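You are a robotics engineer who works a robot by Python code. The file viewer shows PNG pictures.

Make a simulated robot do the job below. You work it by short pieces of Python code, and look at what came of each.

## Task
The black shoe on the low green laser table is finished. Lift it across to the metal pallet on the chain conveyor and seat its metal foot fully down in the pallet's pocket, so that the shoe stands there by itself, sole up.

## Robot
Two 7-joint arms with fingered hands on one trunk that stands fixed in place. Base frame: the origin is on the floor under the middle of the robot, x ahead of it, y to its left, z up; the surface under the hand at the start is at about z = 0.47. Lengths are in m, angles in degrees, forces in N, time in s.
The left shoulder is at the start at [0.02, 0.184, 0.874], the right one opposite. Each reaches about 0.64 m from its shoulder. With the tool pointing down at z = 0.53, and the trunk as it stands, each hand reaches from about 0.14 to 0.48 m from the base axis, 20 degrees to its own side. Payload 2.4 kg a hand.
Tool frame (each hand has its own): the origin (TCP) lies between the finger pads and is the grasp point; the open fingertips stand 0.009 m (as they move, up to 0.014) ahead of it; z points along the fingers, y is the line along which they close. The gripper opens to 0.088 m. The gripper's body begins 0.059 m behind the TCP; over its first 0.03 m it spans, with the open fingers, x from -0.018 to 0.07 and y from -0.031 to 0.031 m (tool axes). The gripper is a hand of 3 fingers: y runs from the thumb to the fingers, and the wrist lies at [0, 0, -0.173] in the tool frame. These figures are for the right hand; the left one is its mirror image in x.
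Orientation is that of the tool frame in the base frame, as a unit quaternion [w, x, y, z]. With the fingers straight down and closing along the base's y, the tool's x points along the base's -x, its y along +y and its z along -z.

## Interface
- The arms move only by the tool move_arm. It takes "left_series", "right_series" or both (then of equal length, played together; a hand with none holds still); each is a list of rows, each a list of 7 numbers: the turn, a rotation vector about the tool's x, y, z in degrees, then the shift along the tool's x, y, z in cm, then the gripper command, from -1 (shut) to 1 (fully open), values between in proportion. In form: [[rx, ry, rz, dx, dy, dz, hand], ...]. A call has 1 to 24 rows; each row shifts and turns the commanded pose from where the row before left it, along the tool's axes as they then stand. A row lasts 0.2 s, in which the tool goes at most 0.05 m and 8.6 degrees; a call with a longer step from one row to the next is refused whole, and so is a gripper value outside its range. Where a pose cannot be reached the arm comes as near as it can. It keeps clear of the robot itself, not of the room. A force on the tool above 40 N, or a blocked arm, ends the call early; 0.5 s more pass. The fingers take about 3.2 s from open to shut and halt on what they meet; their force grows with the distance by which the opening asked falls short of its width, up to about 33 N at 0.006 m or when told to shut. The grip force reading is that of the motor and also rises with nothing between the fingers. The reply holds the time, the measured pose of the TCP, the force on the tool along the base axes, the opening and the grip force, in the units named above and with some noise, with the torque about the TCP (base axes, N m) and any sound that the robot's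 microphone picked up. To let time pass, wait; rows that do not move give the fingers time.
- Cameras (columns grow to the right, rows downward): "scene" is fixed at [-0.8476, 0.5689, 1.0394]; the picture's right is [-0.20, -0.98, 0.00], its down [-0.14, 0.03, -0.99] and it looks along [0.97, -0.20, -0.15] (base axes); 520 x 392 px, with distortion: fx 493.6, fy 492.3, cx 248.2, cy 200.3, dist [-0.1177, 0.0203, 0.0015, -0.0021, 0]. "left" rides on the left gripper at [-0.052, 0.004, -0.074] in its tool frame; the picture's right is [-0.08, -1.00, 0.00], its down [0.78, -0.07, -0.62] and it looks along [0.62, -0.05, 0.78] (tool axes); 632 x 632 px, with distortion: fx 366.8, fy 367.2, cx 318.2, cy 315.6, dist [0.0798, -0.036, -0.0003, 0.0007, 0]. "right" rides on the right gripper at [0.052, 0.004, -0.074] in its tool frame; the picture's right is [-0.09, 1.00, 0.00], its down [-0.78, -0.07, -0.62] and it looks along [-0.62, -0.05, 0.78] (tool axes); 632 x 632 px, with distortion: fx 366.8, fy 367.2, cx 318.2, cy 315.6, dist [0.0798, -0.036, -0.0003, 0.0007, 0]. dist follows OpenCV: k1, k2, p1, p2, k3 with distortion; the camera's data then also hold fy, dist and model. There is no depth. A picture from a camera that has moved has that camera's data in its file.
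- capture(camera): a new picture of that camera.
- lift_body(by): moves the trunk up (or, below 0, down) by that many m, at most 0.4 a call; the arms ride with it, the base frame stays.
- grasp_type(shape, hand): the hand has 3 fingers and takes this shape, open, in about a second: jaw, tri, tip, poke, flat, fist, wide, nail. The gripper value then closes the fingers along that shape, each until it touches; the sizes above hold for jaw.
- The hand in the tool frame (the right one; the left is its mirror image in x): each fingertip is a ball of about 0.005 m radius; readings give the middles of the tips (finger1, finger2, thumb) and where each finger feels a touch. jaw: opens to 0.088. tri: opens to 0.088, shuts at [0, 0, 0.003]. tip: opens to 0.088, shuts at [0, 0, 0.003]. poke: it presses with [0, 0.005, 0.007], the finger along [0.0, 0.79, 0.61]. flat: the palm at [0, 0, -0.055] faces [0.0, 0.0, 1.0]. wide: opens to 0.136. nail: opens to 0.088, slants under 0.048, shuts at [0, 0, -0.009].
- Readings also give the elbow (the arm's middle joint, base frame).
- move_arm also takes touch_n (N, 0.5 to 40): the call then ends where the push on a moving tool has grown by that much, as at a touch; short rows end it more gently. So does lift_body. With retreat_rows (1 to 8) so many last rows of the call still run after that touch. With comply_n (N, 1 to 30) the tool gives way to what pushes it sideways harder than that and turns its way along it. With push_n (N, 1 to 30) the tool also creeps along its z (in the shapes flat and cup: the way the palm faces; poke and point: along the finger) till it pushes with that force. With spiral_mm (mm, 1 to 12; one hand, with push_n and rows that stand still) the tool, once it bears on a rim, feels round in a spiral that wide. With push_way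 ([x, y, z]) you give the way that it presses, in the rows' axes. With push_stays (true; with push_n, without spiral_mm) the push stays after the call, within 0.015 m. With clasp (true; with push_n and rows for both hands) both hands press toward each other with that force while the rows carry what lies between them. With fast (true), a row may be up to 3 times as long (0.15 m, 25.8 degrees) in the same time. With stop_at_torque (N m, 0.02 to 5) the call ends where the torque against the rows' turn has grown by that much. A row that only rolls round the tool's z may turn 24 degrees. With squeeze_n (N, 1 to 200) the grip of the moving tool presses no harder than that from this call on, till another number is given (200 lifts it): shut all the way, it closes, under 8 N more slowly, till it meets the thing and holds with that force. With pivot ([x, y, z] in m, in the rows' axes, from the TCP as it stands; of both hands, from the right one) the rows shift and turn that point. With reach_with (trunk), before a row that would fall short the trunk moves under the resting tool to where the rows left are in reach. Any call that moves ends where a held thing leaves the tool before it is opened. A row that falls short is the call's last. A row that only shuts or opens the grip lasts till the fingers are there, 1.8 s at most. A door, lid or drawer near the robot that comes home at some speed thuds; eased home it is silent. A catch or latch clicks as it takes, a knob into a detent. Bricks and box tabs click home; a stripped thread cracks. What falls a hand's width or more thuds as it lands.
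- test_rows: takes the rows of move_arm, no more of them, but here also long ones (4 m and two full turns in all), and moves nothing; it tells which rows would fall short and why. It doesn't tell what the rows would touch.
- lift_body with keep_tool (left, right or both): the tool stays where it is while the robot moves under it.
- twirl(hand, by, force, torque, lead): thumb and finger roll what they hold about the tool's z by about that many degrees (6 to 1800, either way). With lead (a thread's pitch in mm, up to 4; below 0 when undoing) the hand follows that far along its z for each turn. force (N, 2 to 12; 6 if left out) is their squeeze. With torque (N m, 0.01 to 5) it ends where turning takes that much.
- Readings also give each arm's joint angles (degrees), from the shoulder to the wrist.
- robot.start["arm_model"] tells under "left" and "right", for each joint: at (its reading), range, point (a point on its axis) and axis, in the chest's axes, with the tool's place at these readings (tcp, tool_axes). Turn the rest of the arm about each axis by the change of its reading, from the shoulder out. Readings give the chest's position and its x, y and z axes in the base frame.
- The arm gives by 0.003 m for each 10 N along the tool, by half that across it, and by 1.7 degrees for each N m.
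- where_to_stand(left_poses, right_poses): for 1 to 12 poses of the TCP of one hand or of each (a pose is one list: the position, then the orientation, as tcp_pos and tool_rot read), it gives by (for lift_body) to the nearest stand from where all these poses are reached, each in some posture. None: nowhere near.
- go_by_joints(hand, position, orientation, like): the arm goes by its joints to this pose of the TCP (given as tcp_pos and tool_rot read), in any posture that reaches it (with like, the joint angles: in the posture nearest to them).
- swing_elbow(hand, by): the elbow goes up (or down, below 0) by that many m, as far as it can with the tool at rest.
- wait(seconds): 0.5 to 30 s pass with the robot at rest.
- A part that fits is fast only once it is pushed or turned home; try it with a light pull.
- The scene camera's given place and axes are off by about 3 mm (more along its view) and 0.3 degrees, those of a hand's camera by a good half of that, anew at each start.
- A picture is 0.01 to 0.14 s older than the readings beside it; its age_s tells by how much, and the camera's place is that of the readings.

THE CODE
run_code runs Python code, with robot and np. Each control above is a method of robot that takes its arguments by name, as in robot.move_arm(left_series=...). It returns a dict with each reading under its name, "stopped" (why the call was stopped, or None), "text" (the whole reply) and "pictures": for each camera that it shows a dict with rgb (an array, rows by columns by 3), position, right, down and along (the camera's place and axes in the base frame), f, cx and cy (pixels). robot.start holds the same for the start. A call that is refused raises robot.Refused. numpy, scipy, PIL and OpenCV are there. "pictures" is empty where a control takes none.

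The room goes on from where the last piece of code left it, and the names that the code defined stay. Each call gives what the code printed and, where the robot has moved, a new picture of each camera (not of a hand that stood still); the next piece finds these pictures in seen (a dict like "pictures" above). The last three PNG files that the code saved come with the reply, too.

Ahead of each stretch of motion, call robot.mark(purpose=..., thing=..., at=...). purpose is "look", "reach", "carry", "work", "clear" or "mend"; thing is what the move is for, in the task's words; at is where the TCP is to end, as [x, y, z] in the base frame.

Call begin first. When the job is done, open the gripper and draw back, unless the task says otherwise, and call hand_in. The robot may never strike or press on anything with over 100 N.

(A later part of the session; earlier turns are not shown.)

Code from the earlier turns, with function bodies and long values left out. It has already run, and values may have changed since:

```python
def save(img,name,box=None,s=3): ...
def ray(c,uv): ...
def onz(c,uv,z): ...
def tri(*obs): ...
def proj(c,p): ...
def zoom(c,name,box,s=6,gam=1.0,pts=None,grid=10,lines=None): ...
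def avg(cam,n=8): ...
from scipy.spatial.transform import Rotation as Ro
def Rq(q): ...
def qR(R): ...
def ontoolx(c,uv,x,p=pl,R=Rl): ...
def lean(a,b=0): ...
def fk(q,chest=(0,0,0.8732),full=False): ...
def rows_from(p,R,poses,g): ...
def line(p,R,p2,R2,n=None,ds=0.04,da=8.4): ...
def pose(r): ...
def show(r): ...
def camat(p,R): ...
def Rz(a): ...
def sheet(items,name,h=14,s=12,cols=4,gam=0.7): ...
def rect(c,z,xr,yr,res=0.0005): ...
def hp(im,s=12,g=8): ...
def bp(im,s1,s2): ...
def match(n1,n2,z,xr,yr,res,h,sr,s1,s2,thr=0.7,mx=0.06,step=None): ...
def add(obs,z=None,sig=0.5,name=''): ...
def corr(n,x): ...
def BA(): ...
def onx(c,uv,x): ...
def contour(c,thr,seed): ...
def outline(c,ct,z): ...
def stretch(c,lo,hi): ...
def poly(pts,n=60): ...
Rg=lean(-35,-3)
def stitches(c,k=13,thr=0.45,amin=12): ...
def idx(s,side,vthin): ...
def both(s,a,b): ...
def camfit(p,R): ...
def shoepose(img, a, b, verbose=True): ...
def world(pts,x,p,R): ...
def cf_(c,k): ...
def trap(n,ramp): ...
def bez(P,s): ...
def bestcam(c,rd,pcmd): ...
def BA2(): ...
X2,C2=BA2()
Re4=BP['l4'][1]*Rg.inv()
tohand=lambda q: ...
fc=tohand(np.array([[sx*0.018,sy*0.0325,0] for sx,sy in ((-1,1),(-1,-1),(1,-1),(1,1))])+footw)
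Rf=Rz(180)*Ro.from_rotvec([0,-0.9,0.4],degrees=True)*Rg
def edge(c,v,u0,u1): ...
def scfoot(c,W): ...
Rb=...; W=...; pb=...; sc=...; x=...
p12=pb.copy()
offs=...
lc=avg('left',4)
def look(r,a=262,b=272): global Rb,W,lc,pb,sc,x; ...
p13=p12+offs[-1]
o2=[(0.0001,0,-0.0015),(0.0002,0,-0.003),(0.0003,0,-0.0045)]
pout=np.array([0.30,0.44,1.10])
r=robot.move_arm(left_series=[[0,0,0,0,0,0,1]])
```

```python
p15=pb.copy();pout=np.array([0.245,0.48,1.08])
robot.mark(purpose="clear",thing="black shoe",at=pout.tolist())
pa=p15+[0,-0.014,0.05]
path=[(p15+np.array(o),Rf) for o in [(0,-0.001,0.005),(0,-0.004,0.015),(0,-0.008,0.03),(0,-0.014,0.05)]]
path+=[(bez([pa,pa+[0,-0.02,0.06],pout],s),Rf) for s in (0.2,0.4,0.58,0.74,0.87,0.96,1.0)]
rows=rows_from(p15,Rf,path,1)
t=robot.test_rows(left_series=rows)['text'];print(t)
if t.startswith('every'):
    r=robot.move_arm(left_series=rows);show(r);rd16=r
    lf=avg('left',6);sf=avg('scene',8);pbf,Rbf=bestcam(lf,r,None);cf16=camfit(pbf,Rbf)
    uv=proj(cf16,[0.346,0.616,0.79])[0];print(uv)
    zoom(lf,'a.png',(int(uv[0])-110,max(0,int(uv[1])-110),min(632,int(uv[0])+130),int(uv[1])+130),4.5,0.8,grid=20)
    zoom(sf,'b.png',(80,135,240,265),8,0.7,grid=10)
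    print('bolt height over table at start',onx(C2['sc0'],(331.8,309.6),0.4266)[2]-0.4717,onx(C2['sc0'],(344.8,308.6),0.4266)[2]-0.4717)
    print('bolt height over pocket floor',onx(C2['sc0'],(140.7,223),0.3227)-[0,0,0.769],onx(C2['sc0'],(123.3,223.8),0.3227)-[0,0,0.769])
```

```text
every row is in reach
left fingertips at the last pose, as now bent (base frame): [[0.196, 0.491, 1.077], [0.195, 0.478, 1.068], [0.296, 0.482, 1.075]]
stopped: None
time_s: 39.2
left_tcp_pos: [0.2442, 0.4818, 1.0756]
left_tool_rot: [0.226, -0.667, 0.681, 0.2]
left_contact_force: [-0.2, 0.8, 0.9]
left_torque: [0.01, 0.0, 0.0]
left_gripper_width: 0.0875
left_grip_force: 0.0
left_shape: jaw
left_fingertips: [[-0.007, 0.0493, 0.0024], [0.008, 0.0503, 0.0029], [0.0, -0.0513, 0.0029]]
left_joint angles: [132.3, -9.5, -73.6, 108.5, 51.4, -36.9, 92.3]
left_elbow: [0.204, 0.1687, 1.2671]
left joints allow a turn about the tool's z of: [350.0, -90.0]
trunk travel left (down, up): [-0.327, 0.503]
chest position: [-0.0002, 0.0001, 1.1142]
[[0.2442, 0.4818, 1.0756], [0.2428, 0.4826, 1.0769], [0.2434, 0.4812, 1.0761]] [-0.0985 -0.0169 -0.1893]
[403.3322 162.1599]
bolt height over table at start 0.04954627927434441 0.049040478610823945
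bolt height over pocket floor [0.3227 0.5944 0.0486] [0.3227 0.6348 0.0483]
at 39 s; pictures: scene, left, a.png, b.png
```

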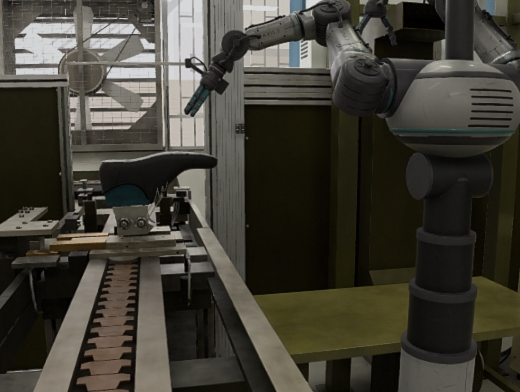

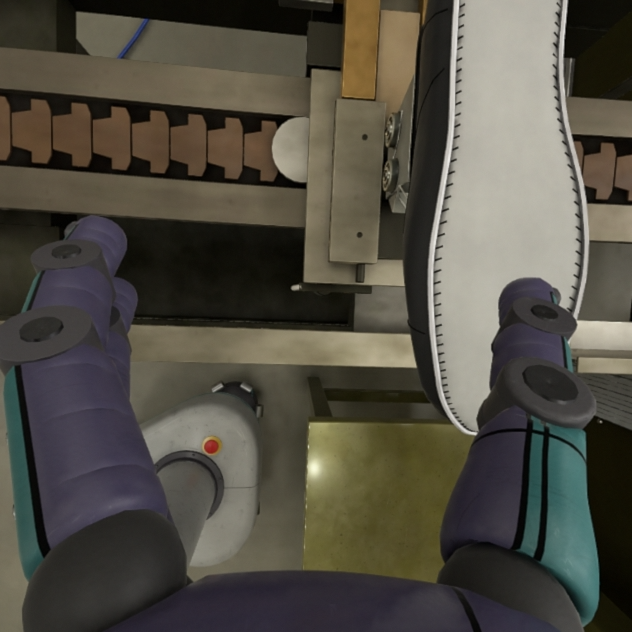

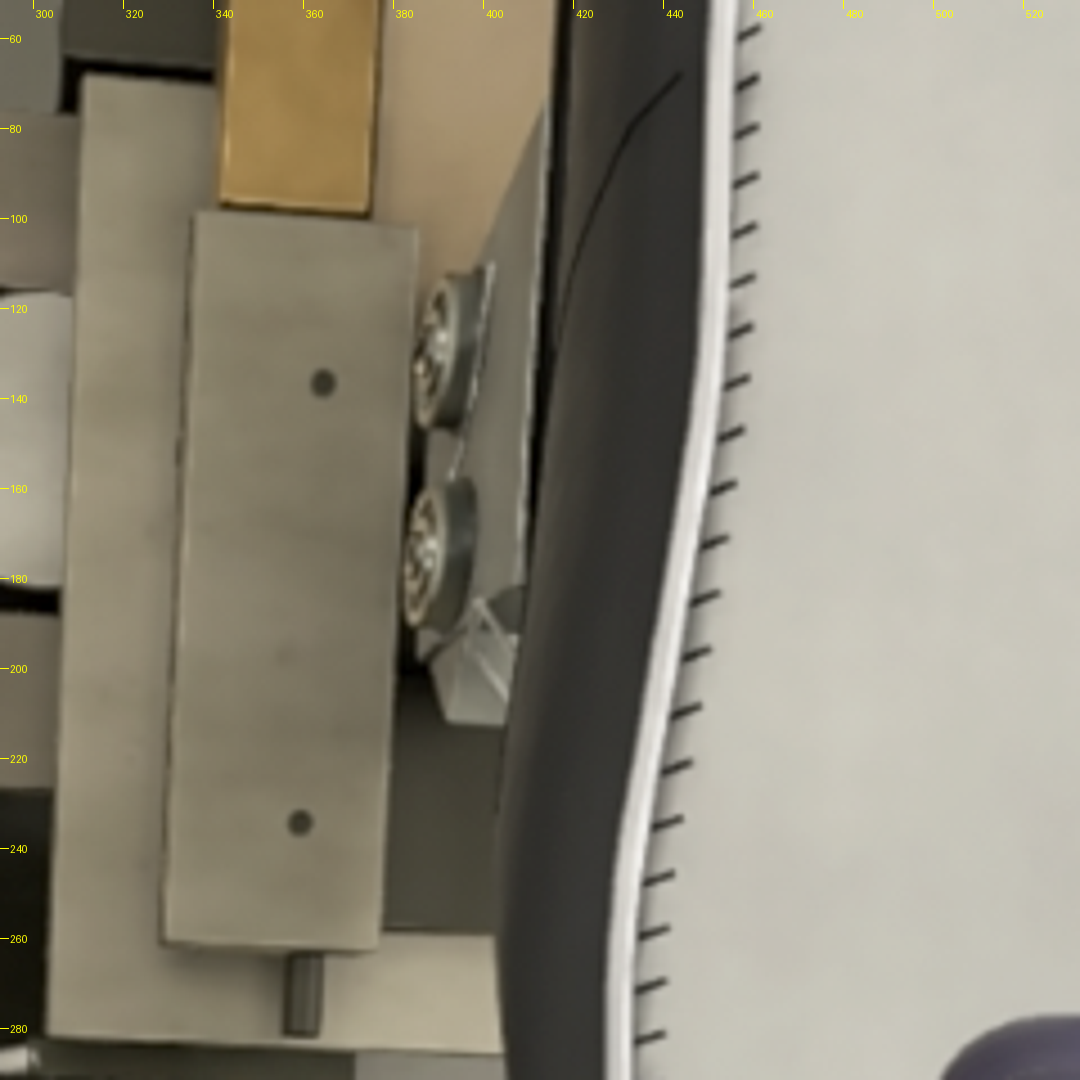

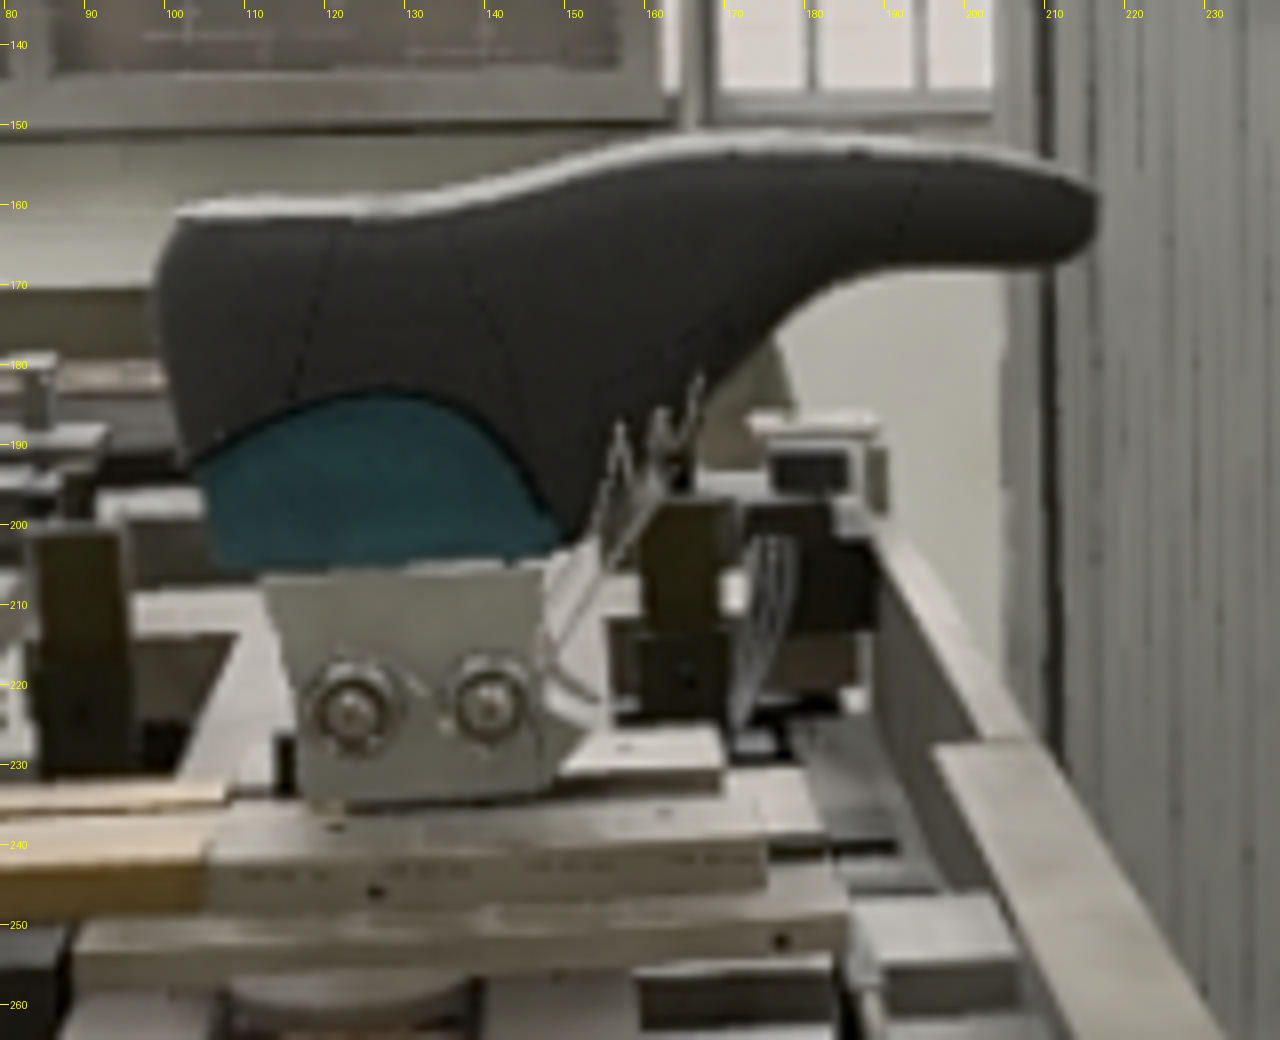

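Request:
hand_in()

```text
Handed in.
```

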